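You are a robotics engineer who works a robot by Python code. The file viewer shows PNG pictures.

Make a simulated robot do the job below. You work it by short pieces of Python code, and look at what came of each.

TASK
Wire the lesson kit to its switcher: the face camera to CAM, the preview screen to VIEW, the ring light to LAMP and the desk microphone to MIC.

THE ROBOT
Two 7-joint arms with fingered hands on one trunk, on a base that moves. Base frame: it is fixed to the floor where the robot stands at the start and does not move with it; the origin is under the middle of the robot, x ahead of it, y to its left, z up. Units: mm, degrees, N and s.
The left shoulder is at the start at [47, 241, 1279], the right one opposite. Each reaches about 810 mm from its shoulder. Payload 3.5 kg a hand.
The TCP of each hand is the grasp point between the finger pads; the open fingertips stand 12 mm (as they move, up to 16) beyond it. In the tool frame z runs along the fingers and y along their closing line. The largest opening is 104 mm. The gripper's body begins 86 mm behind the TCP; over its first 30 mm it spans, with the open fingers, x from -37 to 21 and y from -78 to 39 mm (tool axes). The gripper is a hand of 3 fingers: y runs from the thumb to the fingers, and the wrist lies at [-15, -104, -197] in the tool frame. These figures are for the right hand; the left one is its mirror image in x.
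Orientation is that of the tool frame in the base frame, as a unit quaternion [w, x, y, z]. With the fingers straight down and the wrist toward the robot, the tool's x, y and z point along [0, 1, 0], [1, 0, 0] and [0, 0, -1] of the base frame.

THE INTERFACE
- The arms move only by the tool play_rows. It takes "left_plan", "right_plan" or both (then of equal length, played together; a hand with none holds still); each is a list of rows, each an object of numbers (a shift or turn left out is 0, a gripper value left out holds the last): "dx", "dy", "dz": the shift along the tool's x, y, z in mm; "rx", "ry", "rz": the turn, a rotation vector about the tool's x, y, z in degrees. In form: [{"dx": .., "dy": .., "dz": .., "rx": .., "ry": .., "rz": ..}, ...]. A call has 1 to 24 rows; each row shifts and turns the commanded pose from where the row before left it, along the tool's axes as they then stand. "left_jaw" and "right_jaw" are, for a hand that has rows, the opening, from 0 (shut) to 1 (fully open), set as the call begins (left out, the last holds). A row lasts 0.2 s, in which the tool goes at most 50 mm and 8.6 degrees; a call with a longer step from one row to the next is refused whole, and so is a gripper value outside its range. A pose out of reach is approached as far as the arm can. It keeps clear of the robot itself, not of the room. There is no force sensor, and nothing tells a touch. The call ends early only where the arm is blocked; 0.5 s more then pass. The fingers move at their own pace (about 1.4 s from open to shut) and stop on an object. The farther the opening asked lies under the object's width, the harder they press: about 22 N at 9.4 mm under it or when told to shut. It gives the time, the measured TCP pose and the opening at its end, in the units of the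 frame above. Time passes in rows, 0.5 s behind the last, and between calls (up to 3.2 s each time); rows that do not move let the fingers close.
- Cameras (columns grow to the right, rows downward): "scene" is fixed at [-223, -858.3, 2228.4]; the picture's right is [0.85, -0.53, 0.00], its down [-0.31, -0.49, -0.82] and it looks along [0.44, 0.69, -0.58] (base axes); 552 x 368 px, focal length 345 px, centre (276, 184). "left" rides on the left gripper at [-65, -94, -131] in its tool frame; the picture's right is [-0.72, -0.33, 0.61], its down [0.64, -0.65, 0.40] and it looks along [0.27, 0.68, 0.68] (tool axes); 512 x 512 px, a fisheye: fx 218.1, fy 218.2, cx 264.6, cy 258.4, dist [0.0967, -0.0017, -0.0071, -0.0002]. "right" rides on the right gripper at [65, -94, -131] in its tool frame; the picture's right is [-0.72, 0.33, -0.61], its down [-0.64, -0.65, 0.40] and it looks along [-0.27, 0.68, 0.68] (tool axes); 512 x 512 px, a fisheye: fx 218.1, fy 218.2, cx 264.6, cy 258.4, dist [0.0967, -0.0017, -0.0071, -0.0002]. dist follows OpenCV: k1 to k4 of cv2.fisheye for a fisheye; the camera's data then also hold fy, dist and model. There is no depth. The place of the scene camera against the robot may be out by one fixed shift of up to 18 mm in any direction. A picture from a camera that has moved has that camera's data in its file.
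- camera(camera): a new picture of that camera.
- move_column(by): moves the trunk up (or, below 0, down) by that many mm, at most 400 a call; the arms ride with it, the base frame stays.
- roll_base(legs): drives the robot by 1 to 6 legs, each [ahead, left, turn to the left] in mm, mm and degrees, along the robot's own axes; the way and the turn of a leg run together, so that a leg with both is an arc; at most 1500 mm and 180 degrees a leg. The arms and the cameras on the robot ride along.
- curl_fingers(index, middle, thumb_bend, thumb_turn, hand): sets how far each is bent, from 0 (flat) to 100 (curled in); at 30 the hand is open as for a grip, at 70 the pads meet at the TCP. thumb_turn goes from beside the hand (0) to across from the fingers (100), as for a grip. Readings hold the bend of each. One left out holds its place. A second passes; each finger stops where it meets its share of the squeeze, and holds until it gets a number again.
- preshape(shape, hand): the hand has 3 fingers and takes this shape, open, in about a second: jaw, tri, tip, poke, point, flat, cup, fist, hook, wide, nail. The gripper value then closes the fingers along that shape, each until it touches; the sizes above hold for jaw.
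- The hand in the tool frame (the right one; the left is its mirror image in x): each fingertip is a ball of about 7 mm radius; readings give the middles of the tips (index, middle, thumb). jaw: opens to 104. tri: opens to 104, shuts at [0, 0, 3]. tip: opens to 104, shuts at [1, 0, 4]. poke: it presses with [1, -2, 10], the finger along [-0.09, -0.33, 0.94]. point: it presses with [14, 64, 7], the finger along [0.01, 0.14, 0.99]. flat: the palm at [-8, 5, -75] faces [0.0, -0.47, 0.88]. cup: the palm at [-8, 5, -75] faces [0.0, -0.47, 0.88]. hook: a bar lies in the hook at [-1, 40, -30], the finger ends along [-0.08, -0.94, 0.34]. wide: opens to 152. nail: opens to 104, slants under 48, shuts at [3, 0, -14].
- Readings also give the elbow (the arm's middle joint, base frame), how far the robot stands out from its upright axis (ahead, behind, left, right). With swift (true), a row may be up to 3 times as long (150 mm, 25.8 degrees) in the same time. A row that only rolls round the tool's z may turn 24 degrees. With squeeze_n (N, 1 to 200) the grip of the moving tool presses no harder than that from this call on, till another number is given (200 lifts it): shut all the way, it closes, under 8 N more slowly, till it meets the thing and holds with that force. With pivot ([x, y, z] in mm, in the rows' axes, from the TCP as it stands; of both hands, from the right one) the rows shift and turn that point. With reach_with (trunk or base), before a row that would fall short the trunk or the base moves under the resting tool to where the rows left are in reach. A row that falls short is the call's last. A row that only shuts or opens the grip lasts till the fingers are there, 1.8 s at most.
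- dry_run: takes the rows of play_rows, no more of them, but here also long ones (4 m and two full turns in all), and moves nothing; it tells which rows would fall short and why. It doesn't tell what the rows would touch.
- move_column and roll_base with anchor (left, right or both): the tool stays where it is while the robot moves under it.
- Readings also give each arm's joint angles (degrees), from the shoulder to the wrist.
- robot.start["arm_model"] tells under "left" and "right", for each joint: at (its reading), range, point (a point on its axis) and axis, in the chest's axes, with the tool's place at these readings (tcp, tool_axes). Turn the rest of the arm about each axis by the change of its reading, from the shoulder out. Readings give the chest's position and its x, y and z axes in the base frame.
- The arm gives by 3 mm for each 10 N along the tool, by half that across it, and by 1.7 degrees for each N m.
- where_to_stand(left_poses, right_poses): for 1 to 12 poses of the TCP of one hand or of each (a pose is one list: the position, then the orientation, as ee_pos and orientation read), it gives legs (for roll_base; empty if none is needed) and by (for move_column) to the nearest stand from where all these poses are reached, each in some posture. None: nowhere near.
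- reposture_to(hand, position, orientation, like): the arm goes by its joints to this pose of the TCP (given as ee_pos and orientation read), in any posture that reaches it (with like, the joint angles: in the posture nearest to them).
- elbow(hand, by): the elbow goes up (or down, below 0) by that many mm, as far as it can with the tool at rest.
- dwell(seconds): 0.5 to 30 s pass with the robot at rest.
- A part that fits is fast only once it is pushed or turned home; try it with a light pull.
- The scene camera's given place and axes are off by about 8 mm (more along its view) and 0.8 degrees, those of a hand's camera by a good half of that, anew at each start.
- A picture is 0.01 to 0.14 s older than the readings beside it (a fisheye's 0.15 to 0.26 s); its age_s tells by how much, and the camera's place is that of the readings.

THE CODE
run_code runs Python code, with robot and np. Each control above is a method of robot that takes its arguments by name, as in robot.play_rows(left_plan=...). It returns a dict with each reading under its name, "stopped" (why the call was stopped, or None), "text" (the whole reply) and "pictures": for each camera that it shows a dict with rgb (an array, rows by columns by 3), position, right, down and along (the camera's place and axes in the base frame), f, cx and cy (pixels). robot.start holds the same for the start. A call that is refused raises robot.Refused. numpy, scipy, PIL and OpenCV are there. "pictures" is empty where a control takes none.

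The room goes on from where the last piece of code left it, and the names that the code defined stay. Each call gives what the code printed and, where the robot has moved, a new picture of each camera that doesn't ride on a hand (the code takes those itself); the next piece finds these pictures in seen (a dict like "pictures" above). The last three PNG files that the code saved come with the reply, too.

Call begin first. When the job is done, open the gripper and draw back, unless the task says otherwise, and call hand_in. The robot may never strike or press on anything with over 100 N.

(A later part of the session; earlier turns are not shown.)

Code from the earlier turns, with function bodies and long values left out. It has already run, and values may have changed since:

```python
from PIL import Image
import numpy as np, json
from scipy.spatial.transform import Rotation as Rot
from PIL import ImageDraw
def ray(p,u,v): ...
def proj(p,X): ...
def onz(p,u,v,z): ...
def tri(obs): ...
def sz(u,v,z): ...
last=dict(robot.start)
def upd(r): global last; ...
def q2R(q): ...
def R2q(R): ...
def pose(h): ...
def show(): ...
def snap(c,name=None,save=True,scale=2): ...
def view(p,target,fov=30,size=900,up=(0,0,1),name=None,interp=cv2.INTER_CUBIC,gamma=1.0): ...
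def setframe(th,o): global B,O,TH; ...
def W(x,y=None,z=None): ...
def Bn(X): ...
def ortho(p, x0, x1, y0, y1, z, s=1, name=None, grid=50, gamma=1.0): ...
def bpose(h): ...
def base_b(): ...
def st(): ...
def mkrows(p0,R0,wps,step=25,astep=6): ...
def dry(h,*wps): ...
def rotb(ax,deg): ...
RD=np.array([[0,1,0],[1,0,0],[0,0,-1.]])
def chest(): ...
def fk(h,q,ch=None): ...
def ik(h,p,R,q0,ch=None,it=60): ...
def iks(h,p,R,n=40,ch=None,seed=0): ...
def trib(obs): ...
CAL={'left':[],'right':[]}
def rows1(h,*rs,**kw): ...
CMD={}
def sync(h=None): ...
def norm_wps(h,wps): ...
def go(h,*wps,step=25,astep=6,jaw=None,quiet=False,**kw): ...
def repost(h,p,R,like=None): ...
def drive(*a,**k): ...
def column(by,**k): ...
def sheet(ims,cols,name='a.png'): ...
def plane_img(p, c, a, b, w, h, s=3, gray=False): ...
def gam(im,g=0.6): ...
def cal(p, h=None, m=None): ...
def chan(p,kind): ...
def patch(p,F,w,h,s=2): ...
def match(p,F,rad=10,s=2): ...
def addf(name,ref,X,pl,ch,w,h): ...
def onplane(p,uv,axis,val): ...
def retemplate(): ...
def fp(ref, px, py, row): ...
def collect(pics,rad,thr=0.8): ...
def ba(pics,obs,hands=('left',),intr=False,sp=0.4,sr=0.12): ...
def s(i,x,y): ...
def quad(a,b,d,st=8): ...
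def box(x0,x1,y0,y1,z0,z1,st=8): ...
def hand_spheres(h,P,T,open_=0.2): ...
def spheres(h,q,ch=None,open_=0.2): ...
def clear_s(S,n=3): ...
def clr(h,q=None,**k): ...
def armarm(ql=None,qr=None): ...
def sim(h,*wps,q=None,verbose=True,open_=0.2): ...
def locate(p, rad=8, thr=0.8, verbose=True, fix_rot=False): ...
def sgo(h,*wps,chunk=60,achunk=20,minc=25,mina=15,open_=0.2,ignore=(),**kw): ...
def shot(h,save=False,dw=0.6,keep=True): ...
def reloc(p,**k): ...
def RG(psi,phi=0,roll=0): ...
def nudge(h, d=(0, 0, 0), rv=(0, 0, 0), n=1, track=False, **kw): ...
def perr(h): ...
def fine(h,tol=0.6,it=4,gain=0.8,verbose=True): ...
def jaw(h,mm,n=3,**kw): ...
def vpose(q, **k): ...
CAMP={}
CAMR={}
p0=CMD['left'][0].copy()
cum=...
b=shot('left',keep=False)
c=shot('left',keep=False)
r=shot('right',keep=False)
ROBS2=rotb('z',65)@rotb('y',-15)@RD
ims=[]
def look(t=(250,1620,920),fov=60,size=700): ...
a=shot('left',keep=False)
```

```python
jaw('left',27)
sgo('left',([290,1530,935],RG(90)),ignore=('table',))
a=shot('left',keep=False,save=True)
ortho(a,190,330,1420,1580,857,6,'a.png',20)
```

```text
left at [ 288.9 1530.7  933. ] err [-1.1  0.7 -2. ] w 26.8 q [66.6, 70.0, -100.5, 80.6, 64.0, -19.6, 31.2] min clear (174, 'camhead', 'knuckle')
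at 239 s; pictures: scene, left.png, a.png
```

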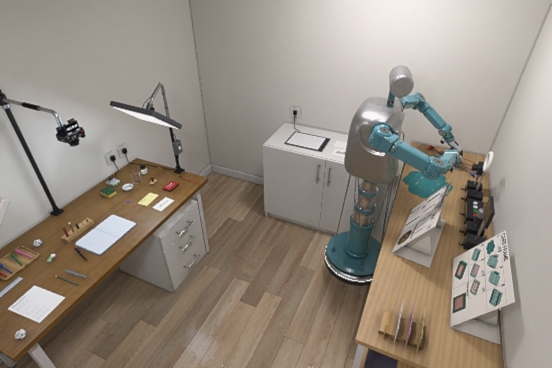

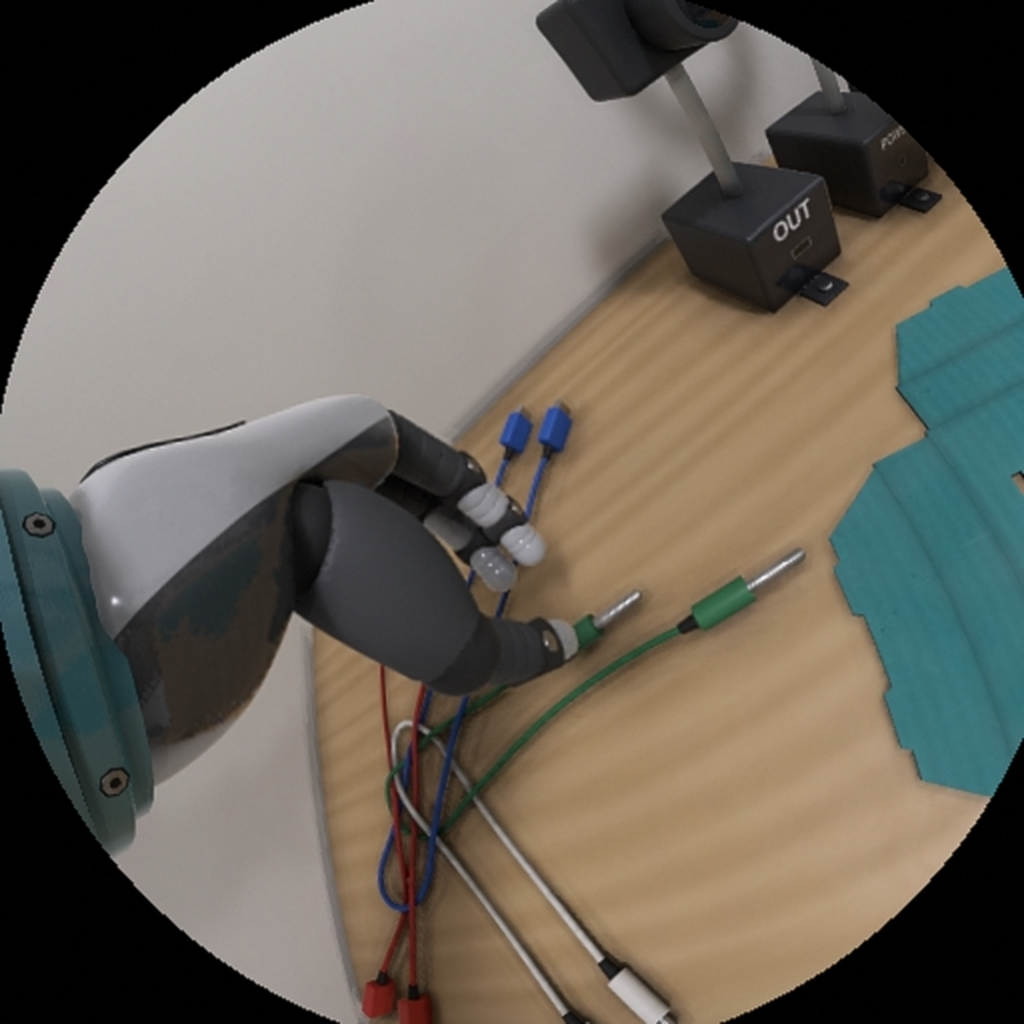

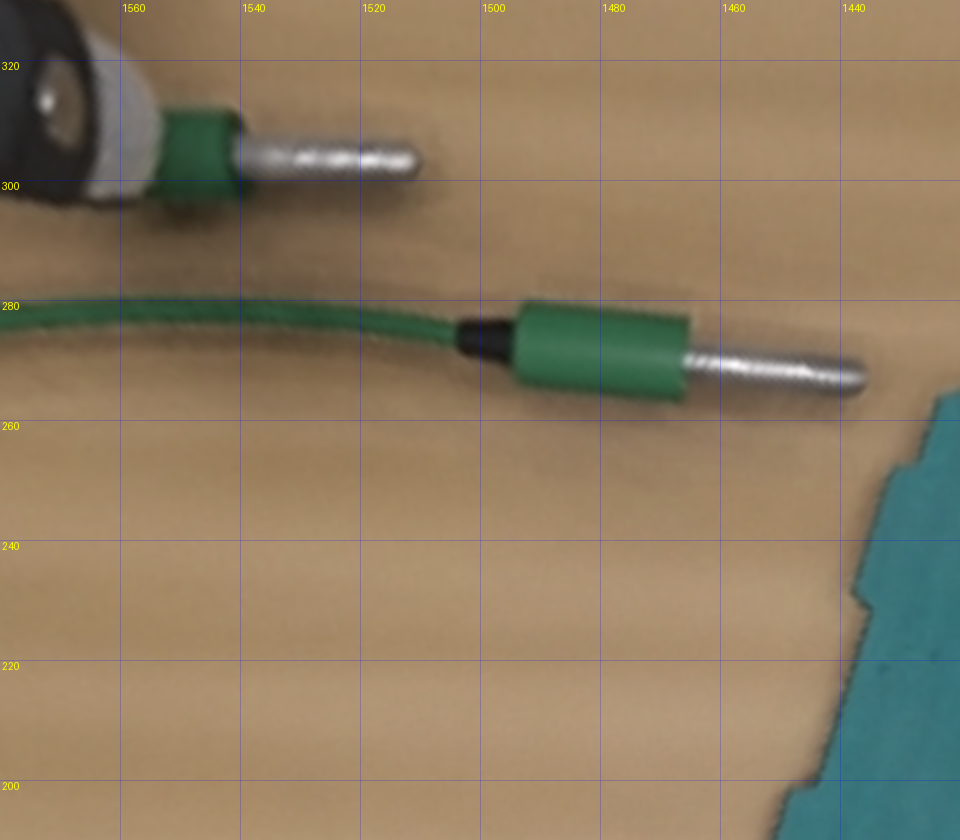

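```python
def toolplane(q,h,s=8,xr=(-60,30),zr=(-25,25),y=0,pose_=None):
    # picture on the tool's x-z plane (right = -x, down = +z), with 5 mm ticks
    if pose_ is not None: P,R=pose_
    elif q['hand']==h:
        Rc=np.array([q['right'],q['down'],q['along']]).T; Rt=Rc@CAMR[h].T; P,R=Bn(q['position']-Rt@CAMP[h]),B.T@Rt
    else: P,R=q['other'][h]
    c=P+R@np.array([(xr[0]+xr[1])/2,y,(zr[0]+zr[1])/2])
    im=Image.fromarray(gam(plane_img(q,c,-R[:,0],-R[:,2],xr[1]-xr[0],zr[1]-zr[0],s),0.75)); d=ImageDraw.Draw(im,'RGBA')
    for x in range(int(np.ceil(xr[0]/10))*10,xr[1]+1,10): d.line([((xr[1]-x)*s,0),((xr[1]-x)*s,im.height)],fill=(255,255,0,110 if x==0 else 50)); d.text(((xr[1]-x)*s+2,2),str(x),fill=(255,255,0))
    for z in range(int(np.ceil(zr[0]/5))*5,zr[1]+1,5): d.line([(0,(z-zr[0])*s),(im.width,(z-zr[0])*s)],fill=(255,255,0,110 if z==0 else 50)); d.text((2,(z-zr[0])*s),str(z),fill=(255,255,0))
    return np.array(im)
def hs(h='left'): print('  z',bpose(h)[0],'w',last[h+'_width'],last[h+'_fingertips'],last[h+'_bend'])
R=RG(84.2); P=np.array([271.3,1480.2,0])-R[:,0]*2.5
go('left',(P+[0,0,885],R)); go('left',(P+[0,0,866],R),step=8); go('left',(P+[0,0,860.5],R),step=3); hs()
ims=[toolplane(shot('left',keep=False),'left')]
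jaw('left',0,n=10,squeeze_n=8); hs(); ims.append(toolplane(shot('left',keep=False),'left'))
go('left',(P+[0,0,875],R),step=4); hs(); ims.append(toolplane(shot('left',keep=False),'left'))
for t in (5,15,15):
    q=shot('left',keep=False,dw=t); hs(); ims.append(toolplane(q,'left'))
sheet(ims,2)
```

```text
left at [ 271.4 1479.4  885.8] err [0.4 1.7 0.8] [ 0.   0.  -0.1] w 26.8 q [55.9, 65.9, -95.4, 82.6, 44.6, -17.1, 44.8]
left at [ 272.3 1479.5  867.7] err [1.3 1.8 1.7] [ 0.1  0.2 -0.1] w 26.8 q [53.6, 63.6, -94.7, 78.9, 43.4, -15.1, 45.6]
left at [ 271.6 1477.9  862.1] err [0.6 0.2 1.6] [ 0.   0.1 -0.1] w 26.9 q [52.7, 62.7, -94.3, 77.6, 42.8, -14.5, 45.9]
  z [ 271.6 1477.9  862.1] w 26.9 [[-5.5, 20.4, 3.5], [10.9, 20.3, 3.5], [0.0, -22.3, 2.7]] [60.0, 60.0, 60.0, 100.0]
  z [ 271.4 1477.8  862.4] w 7.6 [[-5.7, 11.3, 4.5], [11.6, 9.4, 4.1], [-0.3, -13.9, 3.2]] [68.0, 68.0, 67.0, 100.0]
left at [ 272.1 1478.6  875.2] err [1.  0.8 0.2] [ 0.1  0.2 -0.1] w 7.5 q [54.4, 64.3, -94.7, 80.2, 44.2, -16.0, 44.9]
  z [ 272.1 1478.6  875.2] w 7.5 [[-5.7, 11.3, 4.5], [11.6, 9.4, 4.1], [0.3, -12.4, 3.4]] [68.0, 68.0, 67.0, 100.0]
  z [ 272.1 1478.6  875.1] w 7.5 [[-6.7, 10.3, 3.3], [11.1, 8.2, 4.2], [0.2, -14.1, 3.0]] [68.0, 68.0, 67.0, 100.0]
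  z [ 272.1 1478.6  875.1] w 5.9 [[-6.7, 11.2, 4.0], [10.8, 10.4, 4.1], [0.0, -12.8, 3.3]] [67.0, 68.0, 68.0, 100.0]
  z [ 272.1 1478.6  875.1] w 6.6 [[-6.1, 9.9, 4.3], [11.8, 9.1, 4.6], [0.5, -14.1, 4.3]] [68.0, 68.0, 67.0, 100.0]
at 282 s; pictures: scene, a.png
```

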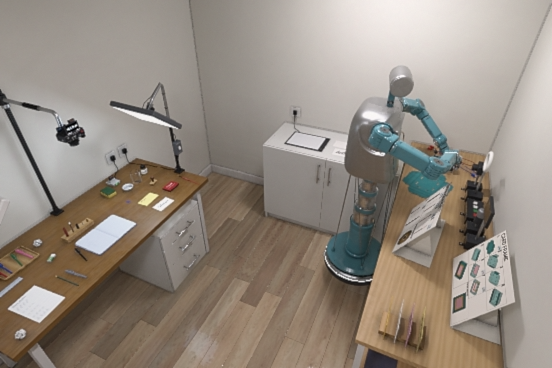

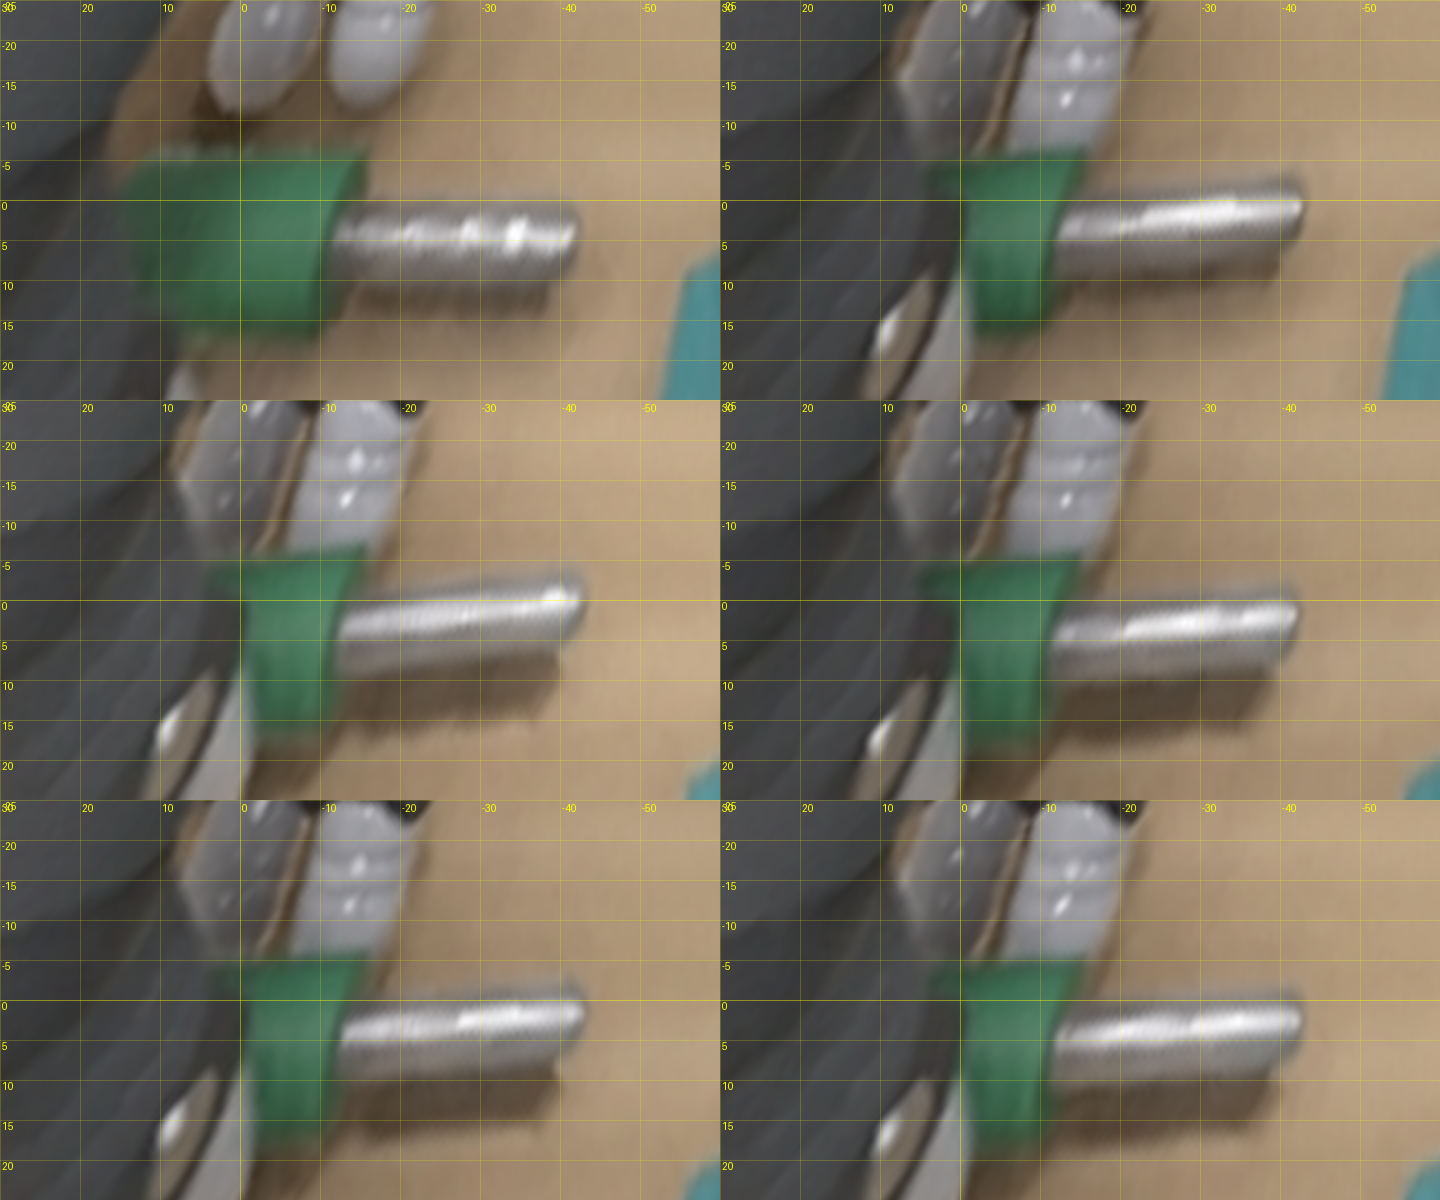

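```python
ims=[]
sgo('right',([260,1100,1130],ROBS2))
for p in [[265,1430,890],[255,1380,905],[245,1330,920]]:
    go('left',(p,RG(84)),step=8,quiet=True); hs(); ims.append(look((260,1600,880),50,750))
ims.append(np.array(Image.fromarray(toolplane(shot('left',keep=False,dw=0),'left')).resize((750,750))))
sheet(ims,2)
```

```text
right at [ 259.9 1098.5 1133.3] err [-0.1 -1.5  3.3] [ 0.1 -0.1 -0.2] w 16.0 q [84.5, 29.5, -92.3, 106.5, 64.7, -35.8, 22.0]
right at [ 259.9 1098.5 1133.3] err [-0.1 -1.5  3.3] w 16.0 q [84.5, 29.5, -92.3, 106.5, 64.7, -35.8, 22.0] min clear (111, 'card', 'roll')
  z [ 264.6 1430.7  889.7] w 6.6 [[-6.1, 9.9, 4.3], [11.8, 9.1, 4.6], [0.5, -14.1, 4.3]] [68.0, 68.0, 67.0, 100.0]
left at [ 253.8 1381.6  902.6] err [-1.2  1.6 -2.4] [0.1 0.2 0.1] w 5.4 q [47.0, 63.4, -82.8, 100.3, 25.3, -36.5, 62.0]
  z [ 253.8 1381.6  902.6] w 5.4 [[-6.1, 9.9, 4.3], [11.0, 9.6, 5.0], [0.5, -14.1, 4.3]] [68.0, 67.0, 68.0, 100.0]
  z [ 244.3 1330.7  918. ] w 5.4 [[-6.1, 9.9, 4.3], [11.0, 9.6, 5.0], [0.5, -14.1, 4.3]] [68.0, 67.0, 68.0, 100.0]
at 292 s; pictures: scene, a.png
```

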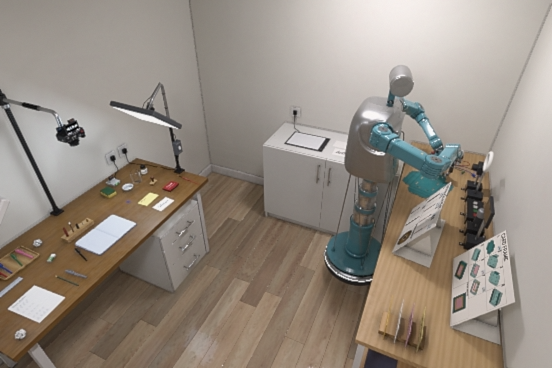

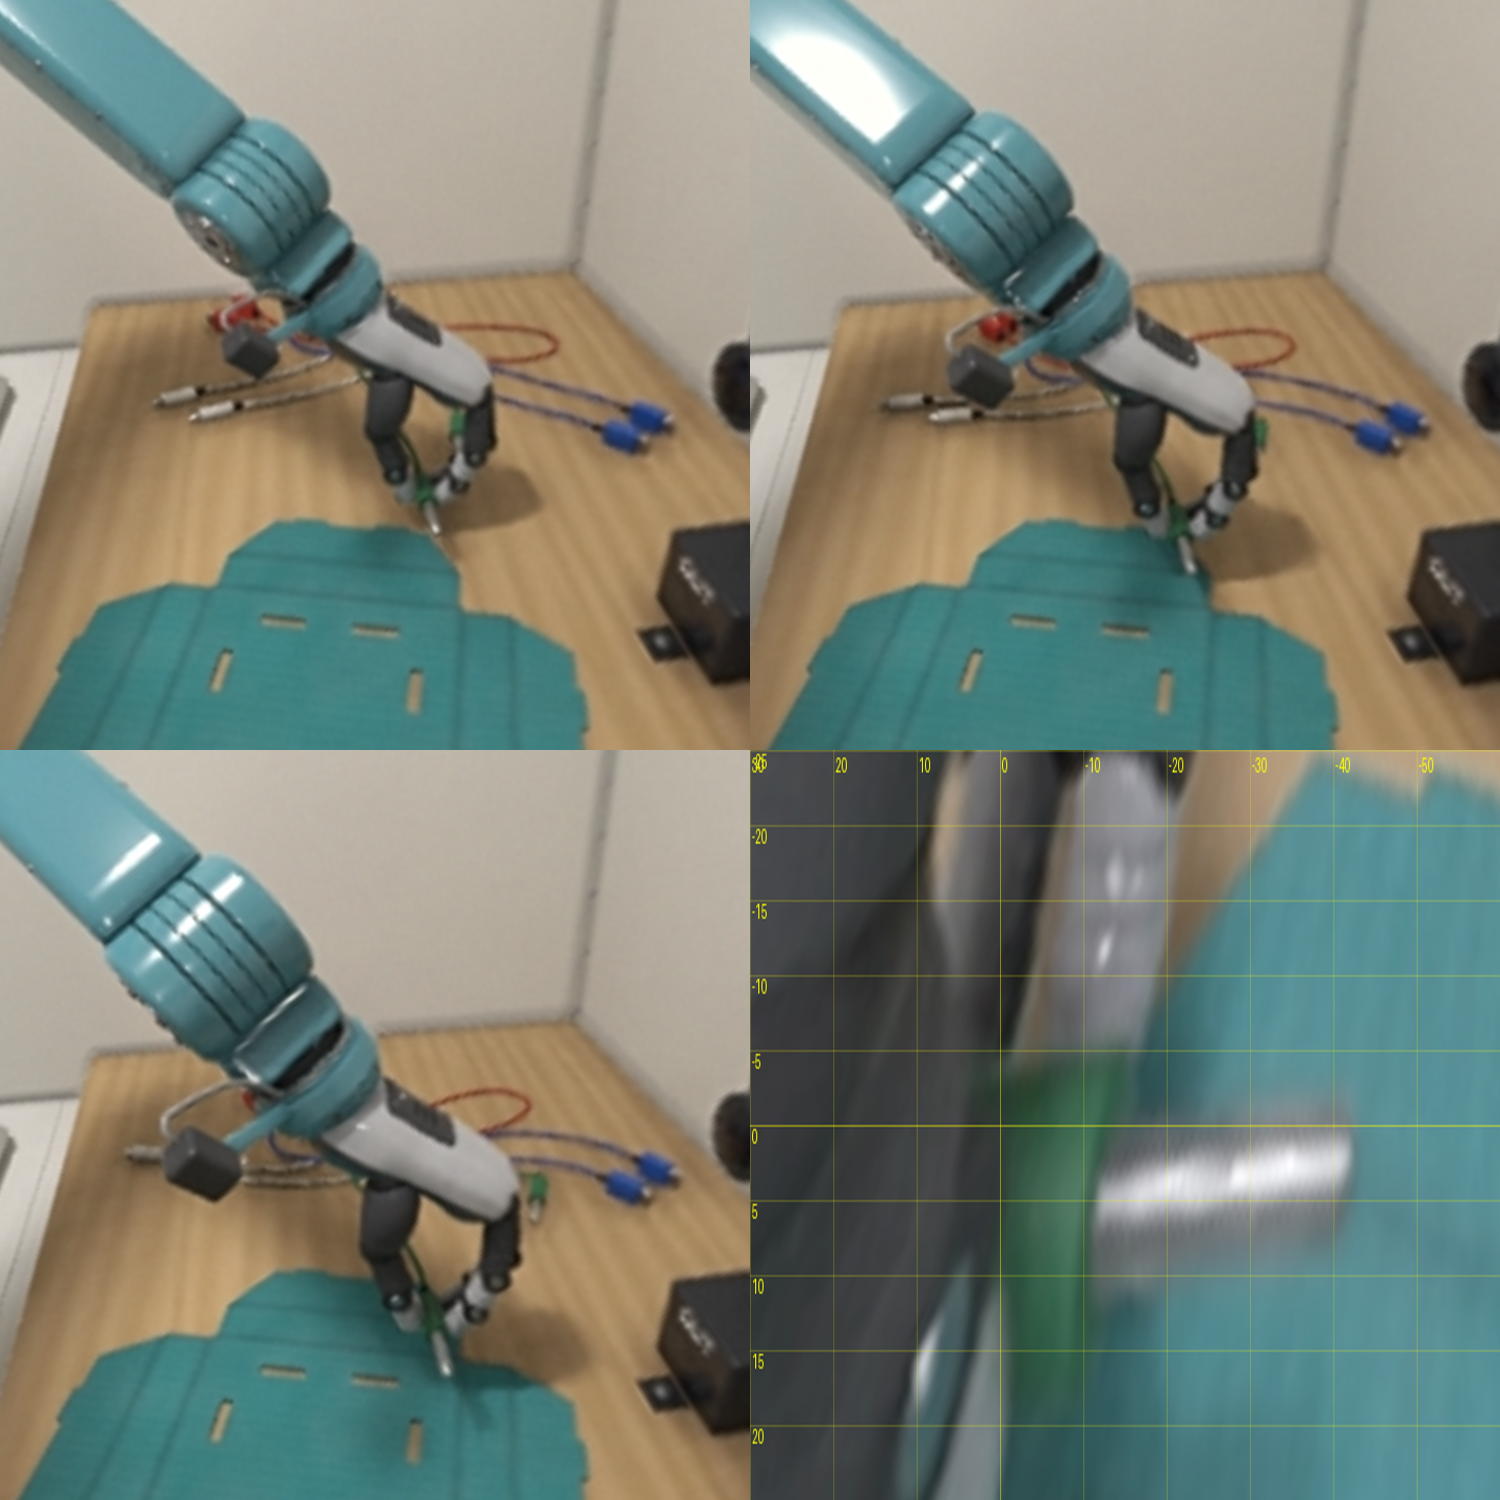

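```python
go('left',([235,1340,1000],RG(84)),step=8,quiet=True); hs()
a=shot('left',keep=False,save=True)
r=shot('right',keep=False,dw=0)
view(r,W(270,1620,870),45,(1100,800),name='a.png')
```

```text
z [ 232.7 1340.9  998.5] w 6.1 [[-6.1, 9.9, 4.3], [12.4, 9.9, 3.9], [0.5, -14.1, 4.3]] [68.0, 68.0, 68.0, 100.0]
at 298 s; pictures: scene, left.png, a.png
```

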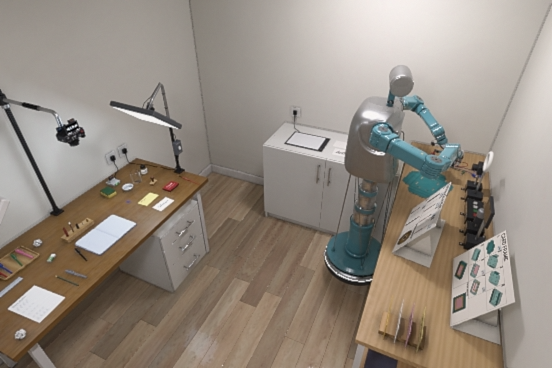

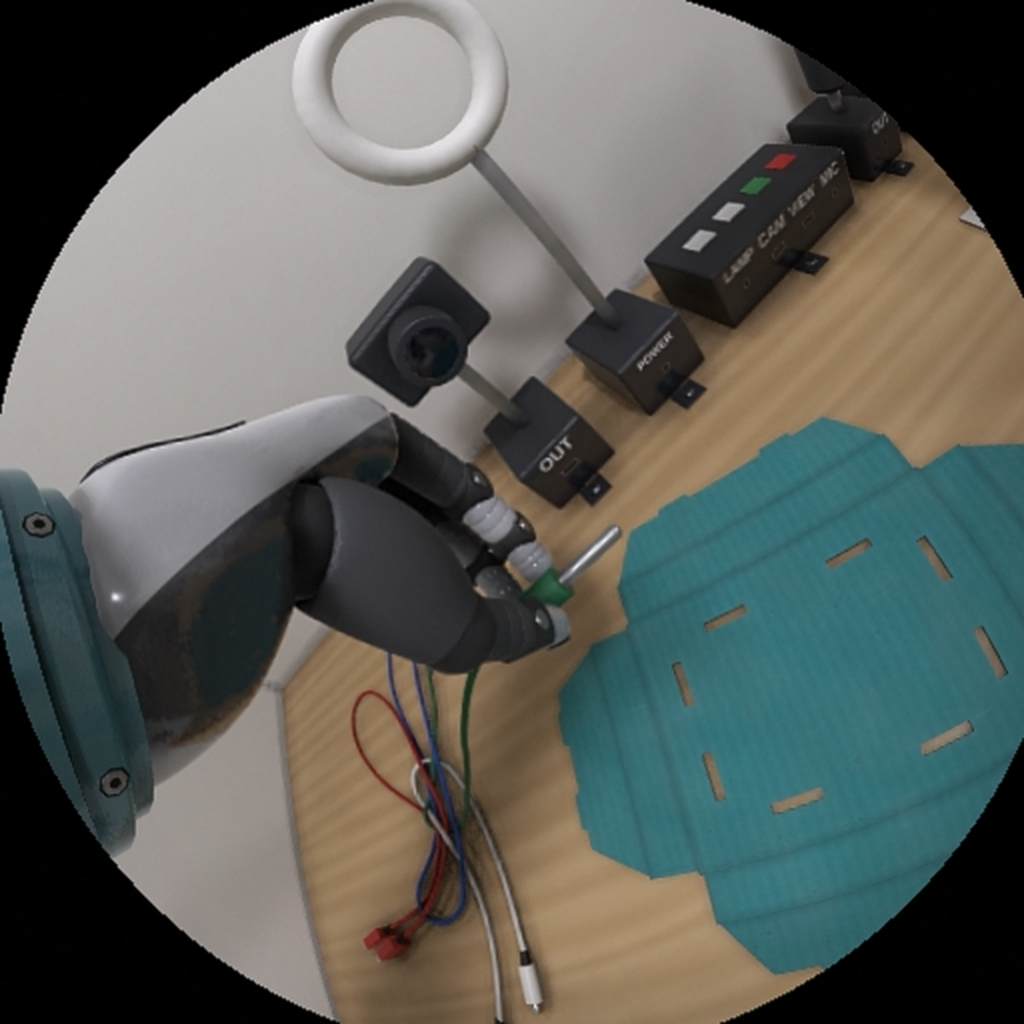

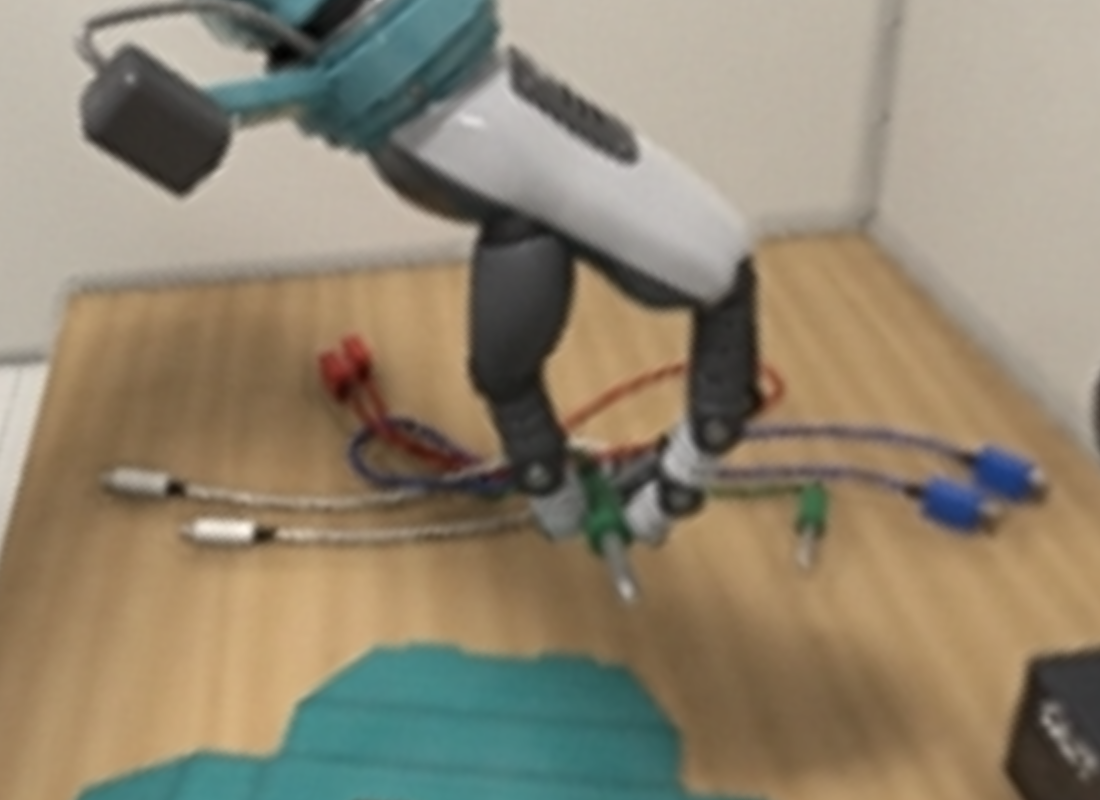

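```python
w=[([250,1430,1070],RG(84,-25)),([260,1500,1140],RG(84,-45)),([260,1520,1200],RG(84,-50)),([260,1520,1260],RG(84,-50))]
sim('left',*w)
ims=[]
for x in w[:3]:
    sgo('left',x,step=10,astep=4); hs(); ims.append(look((270,1620,960),55,750))
ims.append(np.array(Image.fromarray(toolplane(shot('left',keep=False,dw=0),'left')).resize((750,750))))
sheet(ims,2)
```

```text
[ 250. 1430. 1070.] ok q [60, 84, -77, 101, 107, -32, 4] margin 43 clear (100, 'camhead', 'finger') arms (204, 'cam', 'finger')
[ 260. 1500. 1140.] ok q [61, 82, -71, 73, 146, -57, -24] margin 18 clear (136, 'wall', 'wrist') arms (323, 'finger', 'finger')
[ 260. 1520. 1200.] ok q [66, 81, -68, 66, 146, -69, -19] margin 18 clear (105, 'wall', 'wrist') arms (377, 'upper', 'cam')
[ 260. 1520. 1260.] ok q [74, 81, -64, 66, 140, -74, -10] margin 24 clear (105, 'wall', 'wrist') arms (377, 'upper', 'cam')
left at [ 243.4 1386.4 1032.4] err [ 0.9  1.4 -2.6] [0.1 0.1 0. ] w 7.2 q [56.3, 79.4, -77.1, 113.4, 59.7, -35.1, 43.1]
left at [ 252.6 1429.9 1068. ] err [ 2.6 -0.1 -2. ] [ 0.3  0.1 -0.1] w 7.2 q [57.1, 83.6, -73.9, 100.6, 105.6, -32.4, 4.8]
left at [ 252.6 1429.9 1068. ] err [ 2.6 -0.1 -2. ] w 7.2 q [57.1, 83.6, -73.9, 100.6, 105.6, -32.4, 4.8] min clear (107, 'camhead', 'finger')
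  z [ 252.6 1429.9 1068. ] w 7.2 [[-5.7, 10.6, 4.2], [10.4, 10.0, 4.2], [0.7, -13.9, 3.1]] [68.0, 68.0, 67.0, 100.0]
left at [ 260.3 1502.6 1139.4] err [ 0.3  2.6 -0.6] w 7.2 q [56.4, 81.3, -65.2, 72.7, 144.5, -57.9, -23.1] min clear (136, 'wall', 'wrist')
  z [ 260.3 1502.6 1139.4] w 7.2 [[-5.7, 10.6, 4.2], [10.4, 10.0, 4.2], [-0.6, -13.0, 2.8]] [68.0, 68.0, 67.0, 100.0]
left at [ 261.4 1519.  1199.6] err [ 1.4 -1.  -0.4] w 7.2 q [65.6, 81.0, -66.6, 66.2, 145.4, -68.3, -18.4] min clear (108, 'wall', 'wrist')
  z [ 261.4 1519.  1199.6] w 7.2 [[-5.7, 10.6, 4.2], [10.4, 10.0, 4.2], [-0.6, -13.0, 2.8]] [68.0, 68.0, 67.0, 100.0]
at 312 s; pictures: scene, a.png
```

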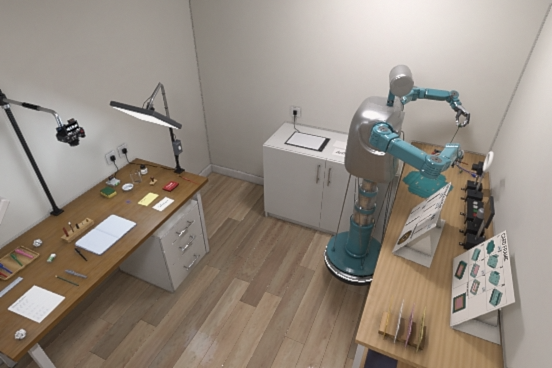

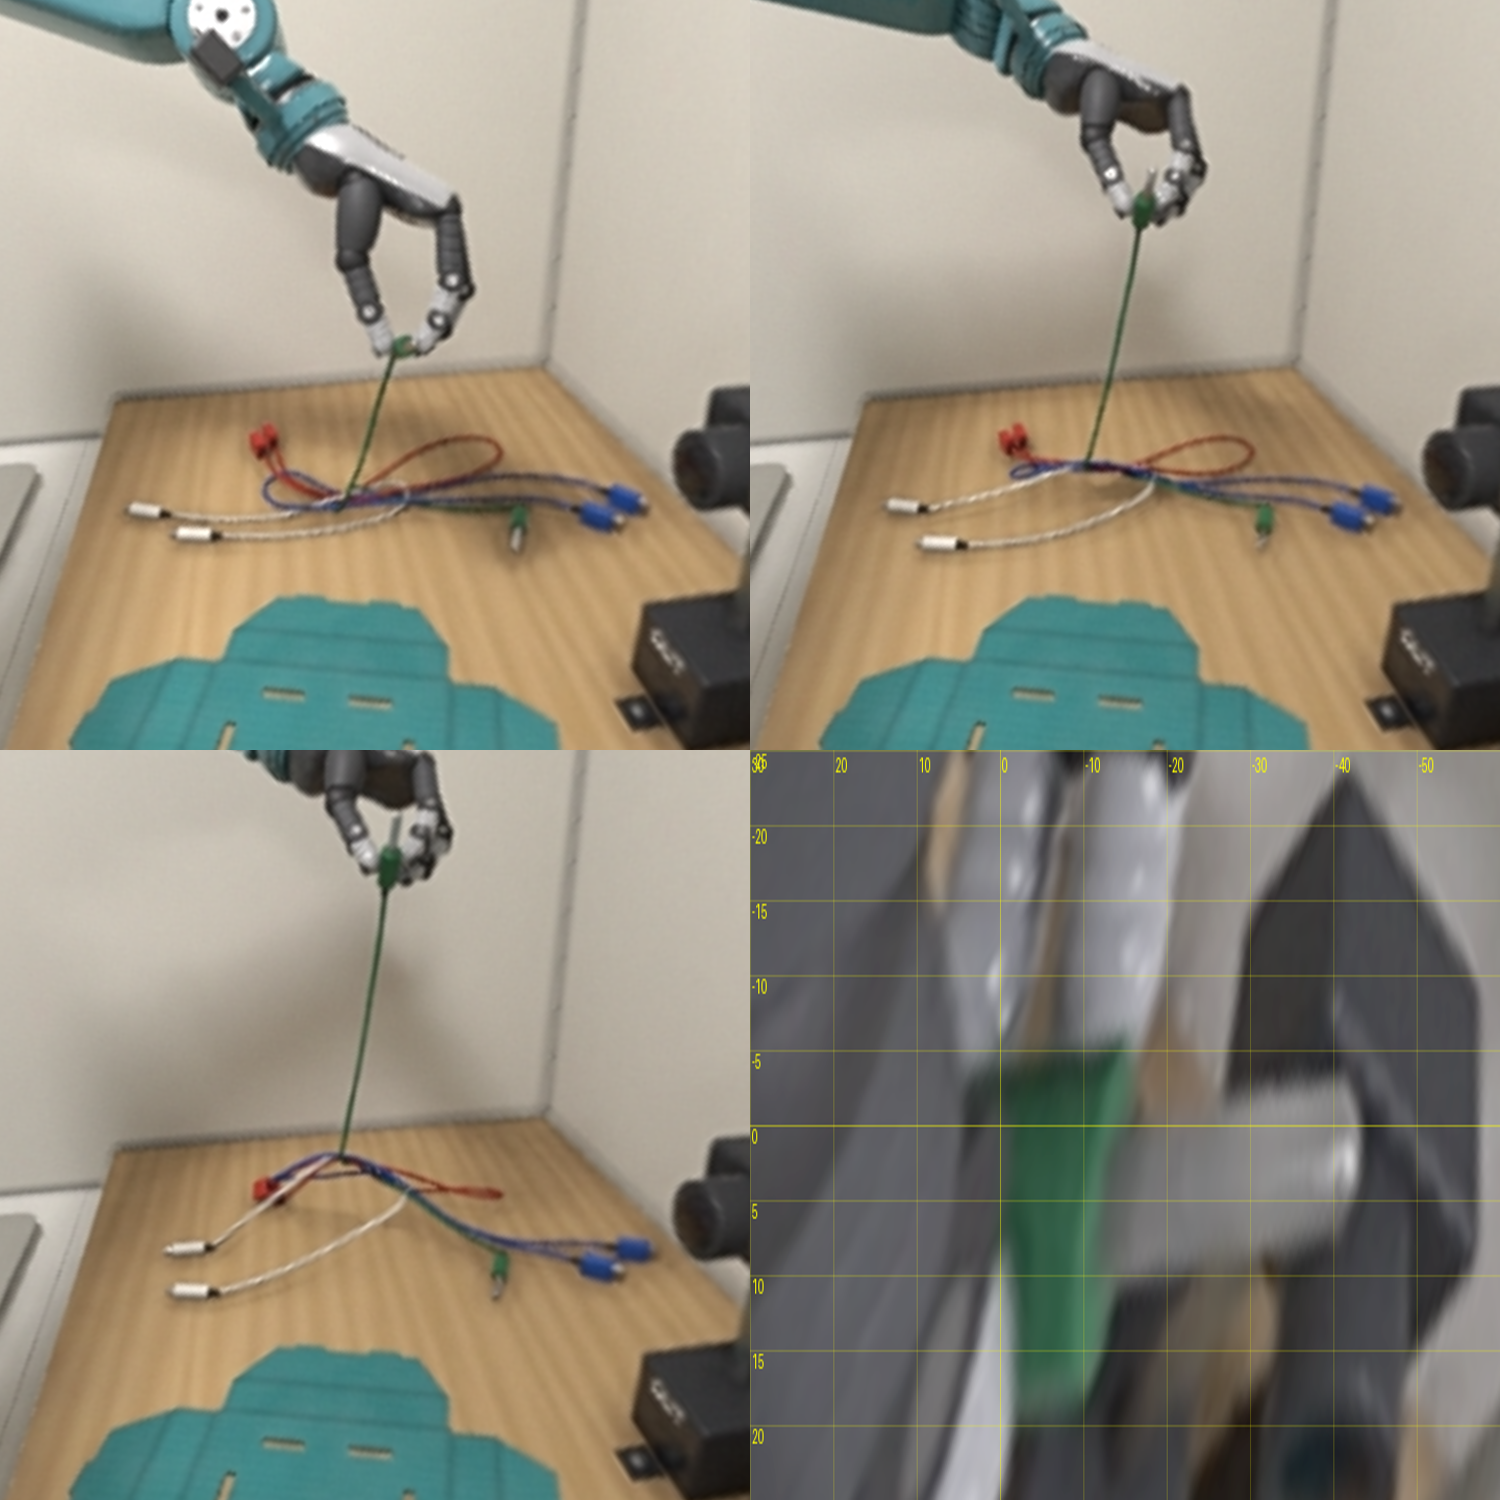

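```python
sgo('left',([258,1490,1130],RG(84,-45)),([250,1430,1050],RG(84,-25)),([235,1370,950],RG(84,-5)),([230,1340,890],RG(84)),step=12,astep=4,ignore=('table',))
go('left',([230,1345,864.5],RG(84)),step=5); hs()
jaw('left',26,n=4)
go('left',([230,1345,920],RG(84)),step=12)
sgo('left',([300,1560,960],RG(90)),([330,1690,940],RG(110)))
a=shot('left',keep=False,save=True)
ortho(a,50,520,1400,1800,855,3,'a.png',50)
```

```text
left at [ 232.6 1372.9  948.3] err [-2.4  2.9 -1.7] [0.1 0.1 0.1] w 6.0 q [48.8, 70.8, -82.0, 110.1, 31.2, -36.3, 61.7]
left at [ 228.9 1340.2  887.9] err [-1.1  0.2 -2.1] w 5.7 q [43.1, 60.4, -83.5, 105.3, 14.6, -42.6, 71.4] min clear (107, 'camhead', 'knuckle')
left at [ 228.6 1344.5  865.3] err [-1.4 -0.5  0.8] [ 0.1 -0.4 -0. ] w 5.6 q [40.5, 58.6, -83.0, 100.8, 11.6, -39.4, 72.7]
  z [ 228.6 1344.5  865.3] w 5.6 [[-6.8, 10.1, 4.5], [10.9, 8.8, 3.5], [0.9, -13.3, 4.5]] [68.0, 68.0, 68.0, 100.0]
left at [ 227.9 1347.1  916.9] err [-2.1  2.1 -3.1] [ 0.2 -0.2 -0. ] w 24.7 q [44.7, 64.1, -81.8, 110.3, 18.9, -44.8, 68.4]
left at [ 298.3 1562.6  957.6] err [-1.7  2.6 -2.4] [-0.1  0.  -0.1] w 24.7 q [60.7, 71.5, -87.9, 75.9, 79.9, -23.9, 10.3]
left at [ 307.8 1605.9  951.2] err [-2.2  2.5 -2.1] [ 0.1  0.3 -0. ] w 24.7 q [61.2, 67.8, -89.0, 64.1, 88.2, -23.4, 5.0]
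left at [ 318.8 1649.1  945.4] err [-1.2  2.5 -1.3] [-0.2  0.2  0.1] w 24.7 q [59.2, 62.4, -84.6, 49.2, 97.3, -25.3, -3.9]
left at [ 329.4 1691.3  939. ] err [-0.6  1.3 -1. ] w 24.7 q [58.5, 49.3, -73.8, 19.1, 109.3, -31.8, -25.5] min clear (89, 'table', 'finger')
at 334 s; pictures: scene, left.png, a.png
```

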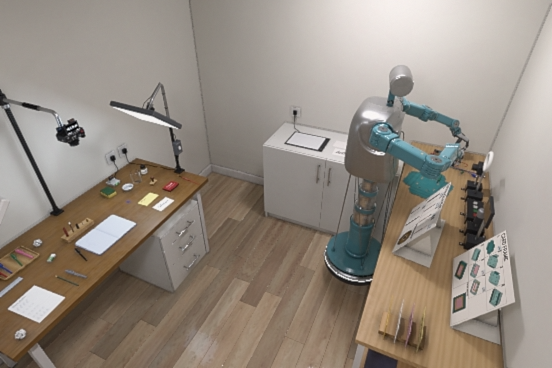

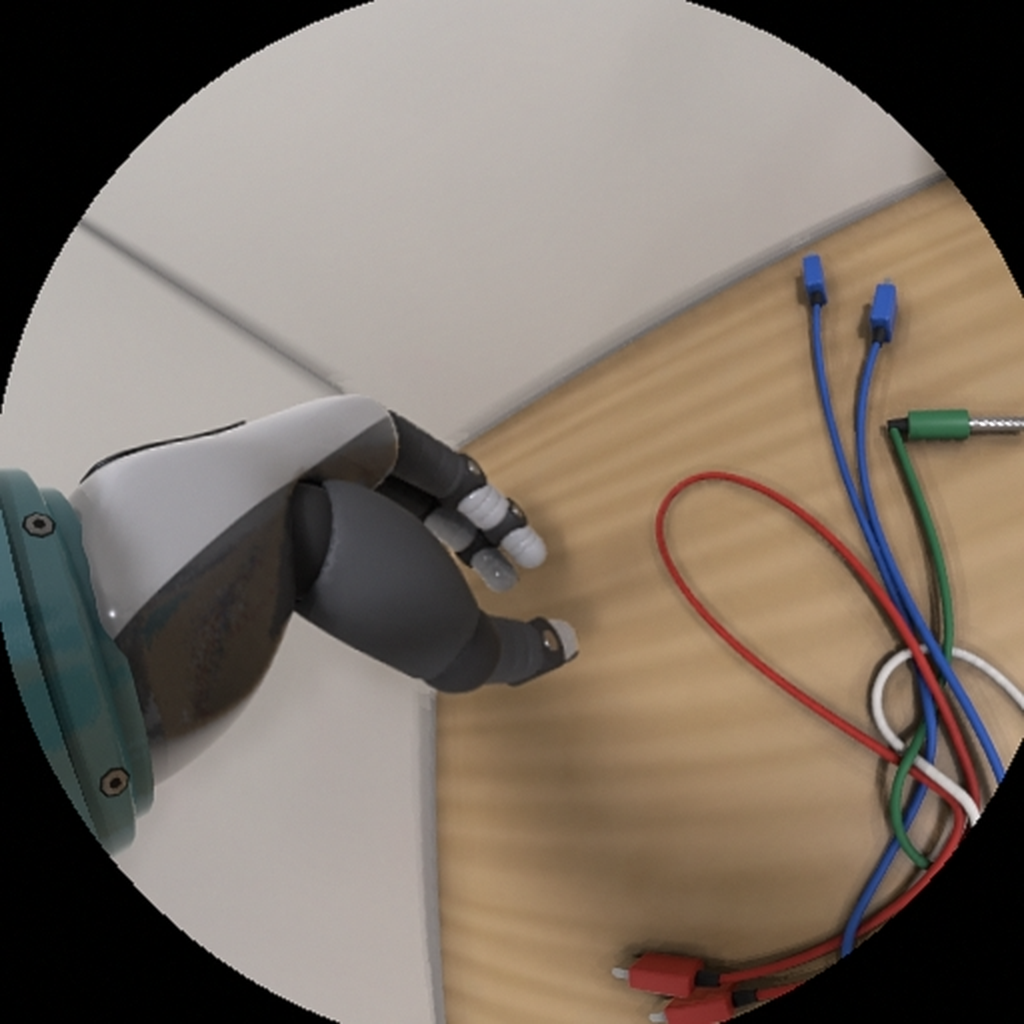

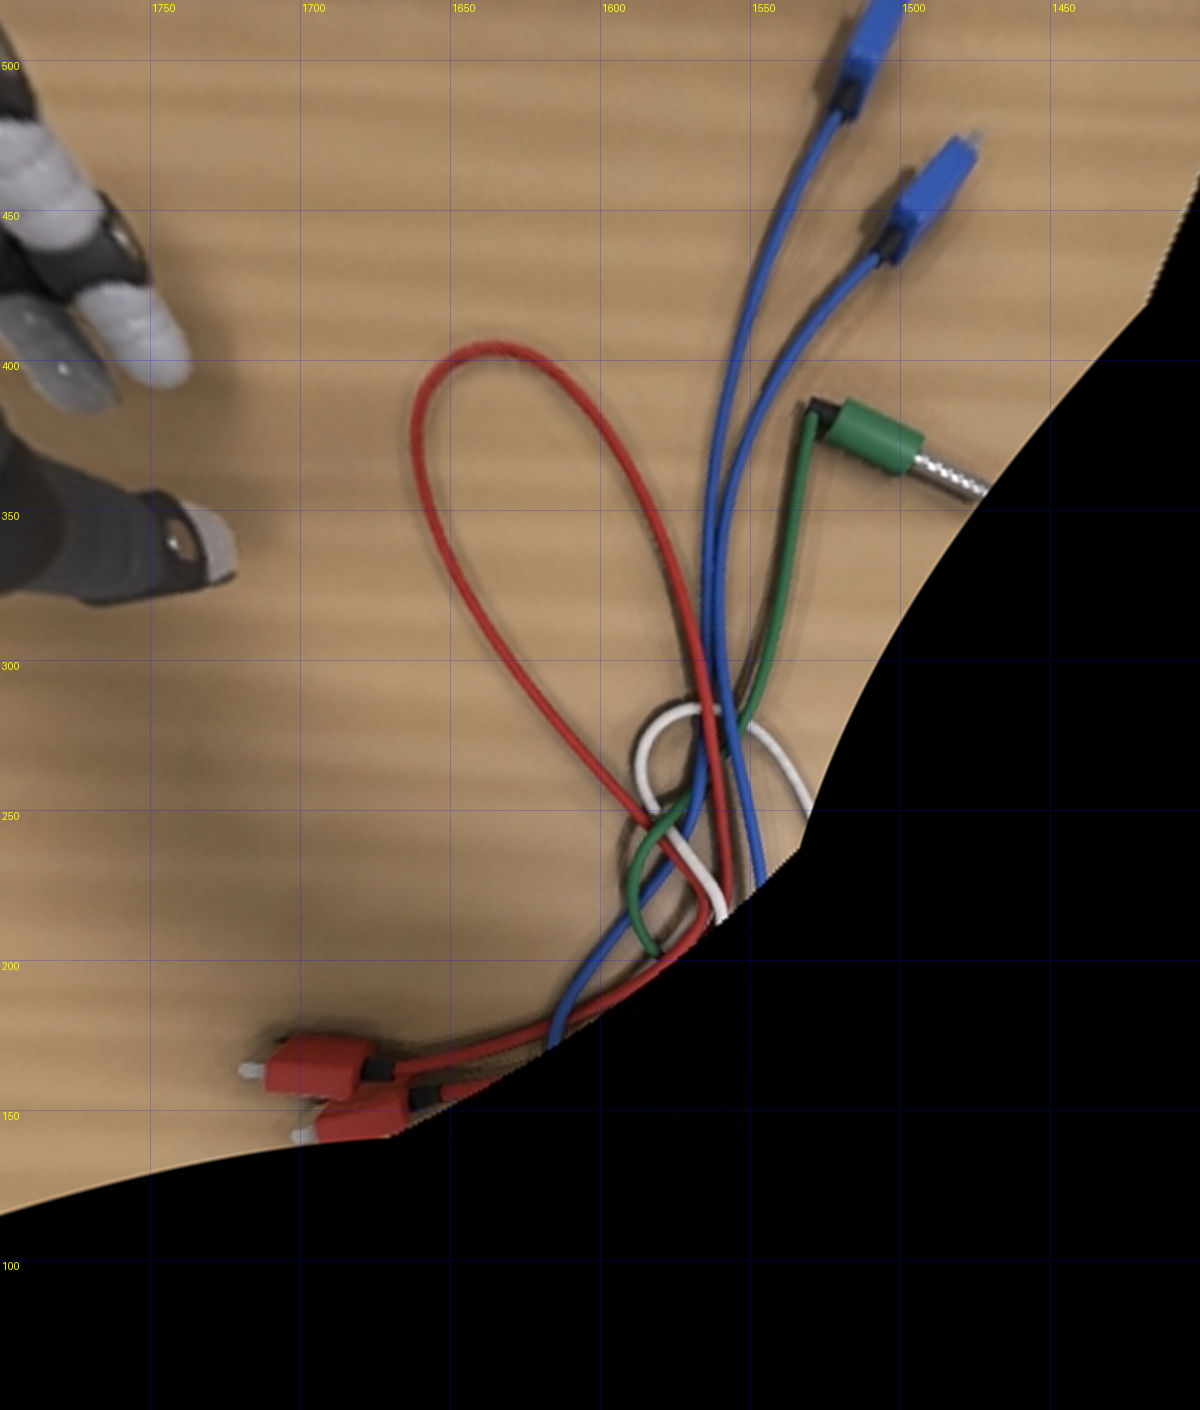

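```python
sgo('left',([260,1660,945],RG(100)))
a=shot('left',keep=False,save=True)
ortho(a,30,330,1400,1750,857,4,'a.png',50)
sgo('left',([250,1620,925],RG(70)))
b=shot('left',keep=False)
ortho(b,120,320,1470,1670,858,6,'b.png',50)
```

```text
left at [ 292.7 1677.1  941. ] err [-2.3  2.1 -1.5] [0.  0.1 0. ] w 24.7 q [54.1, 65.2, -79.9, 48.6, 101.3, -24.5, -9.0]
left at [ 258.3 1660.6  944.1] err [-1.7  0.6 -0.9] w 24.7 q [50.5, 73.9, -80.5, 62.9, 99.6, -20.7, -7.5] min clear (99, 'table', 'finger')
left at [ 248.1 1620.6  924.1] err [-1.9  0.6 -0.9] w 24.7 q [40.7, 68.7, -66.3, 54.2, 130.6, -36.0, -66.8] min clear (82, 'table', 'finger')
at 339 s; pictures: scene, left.png, a.png, b.png
```

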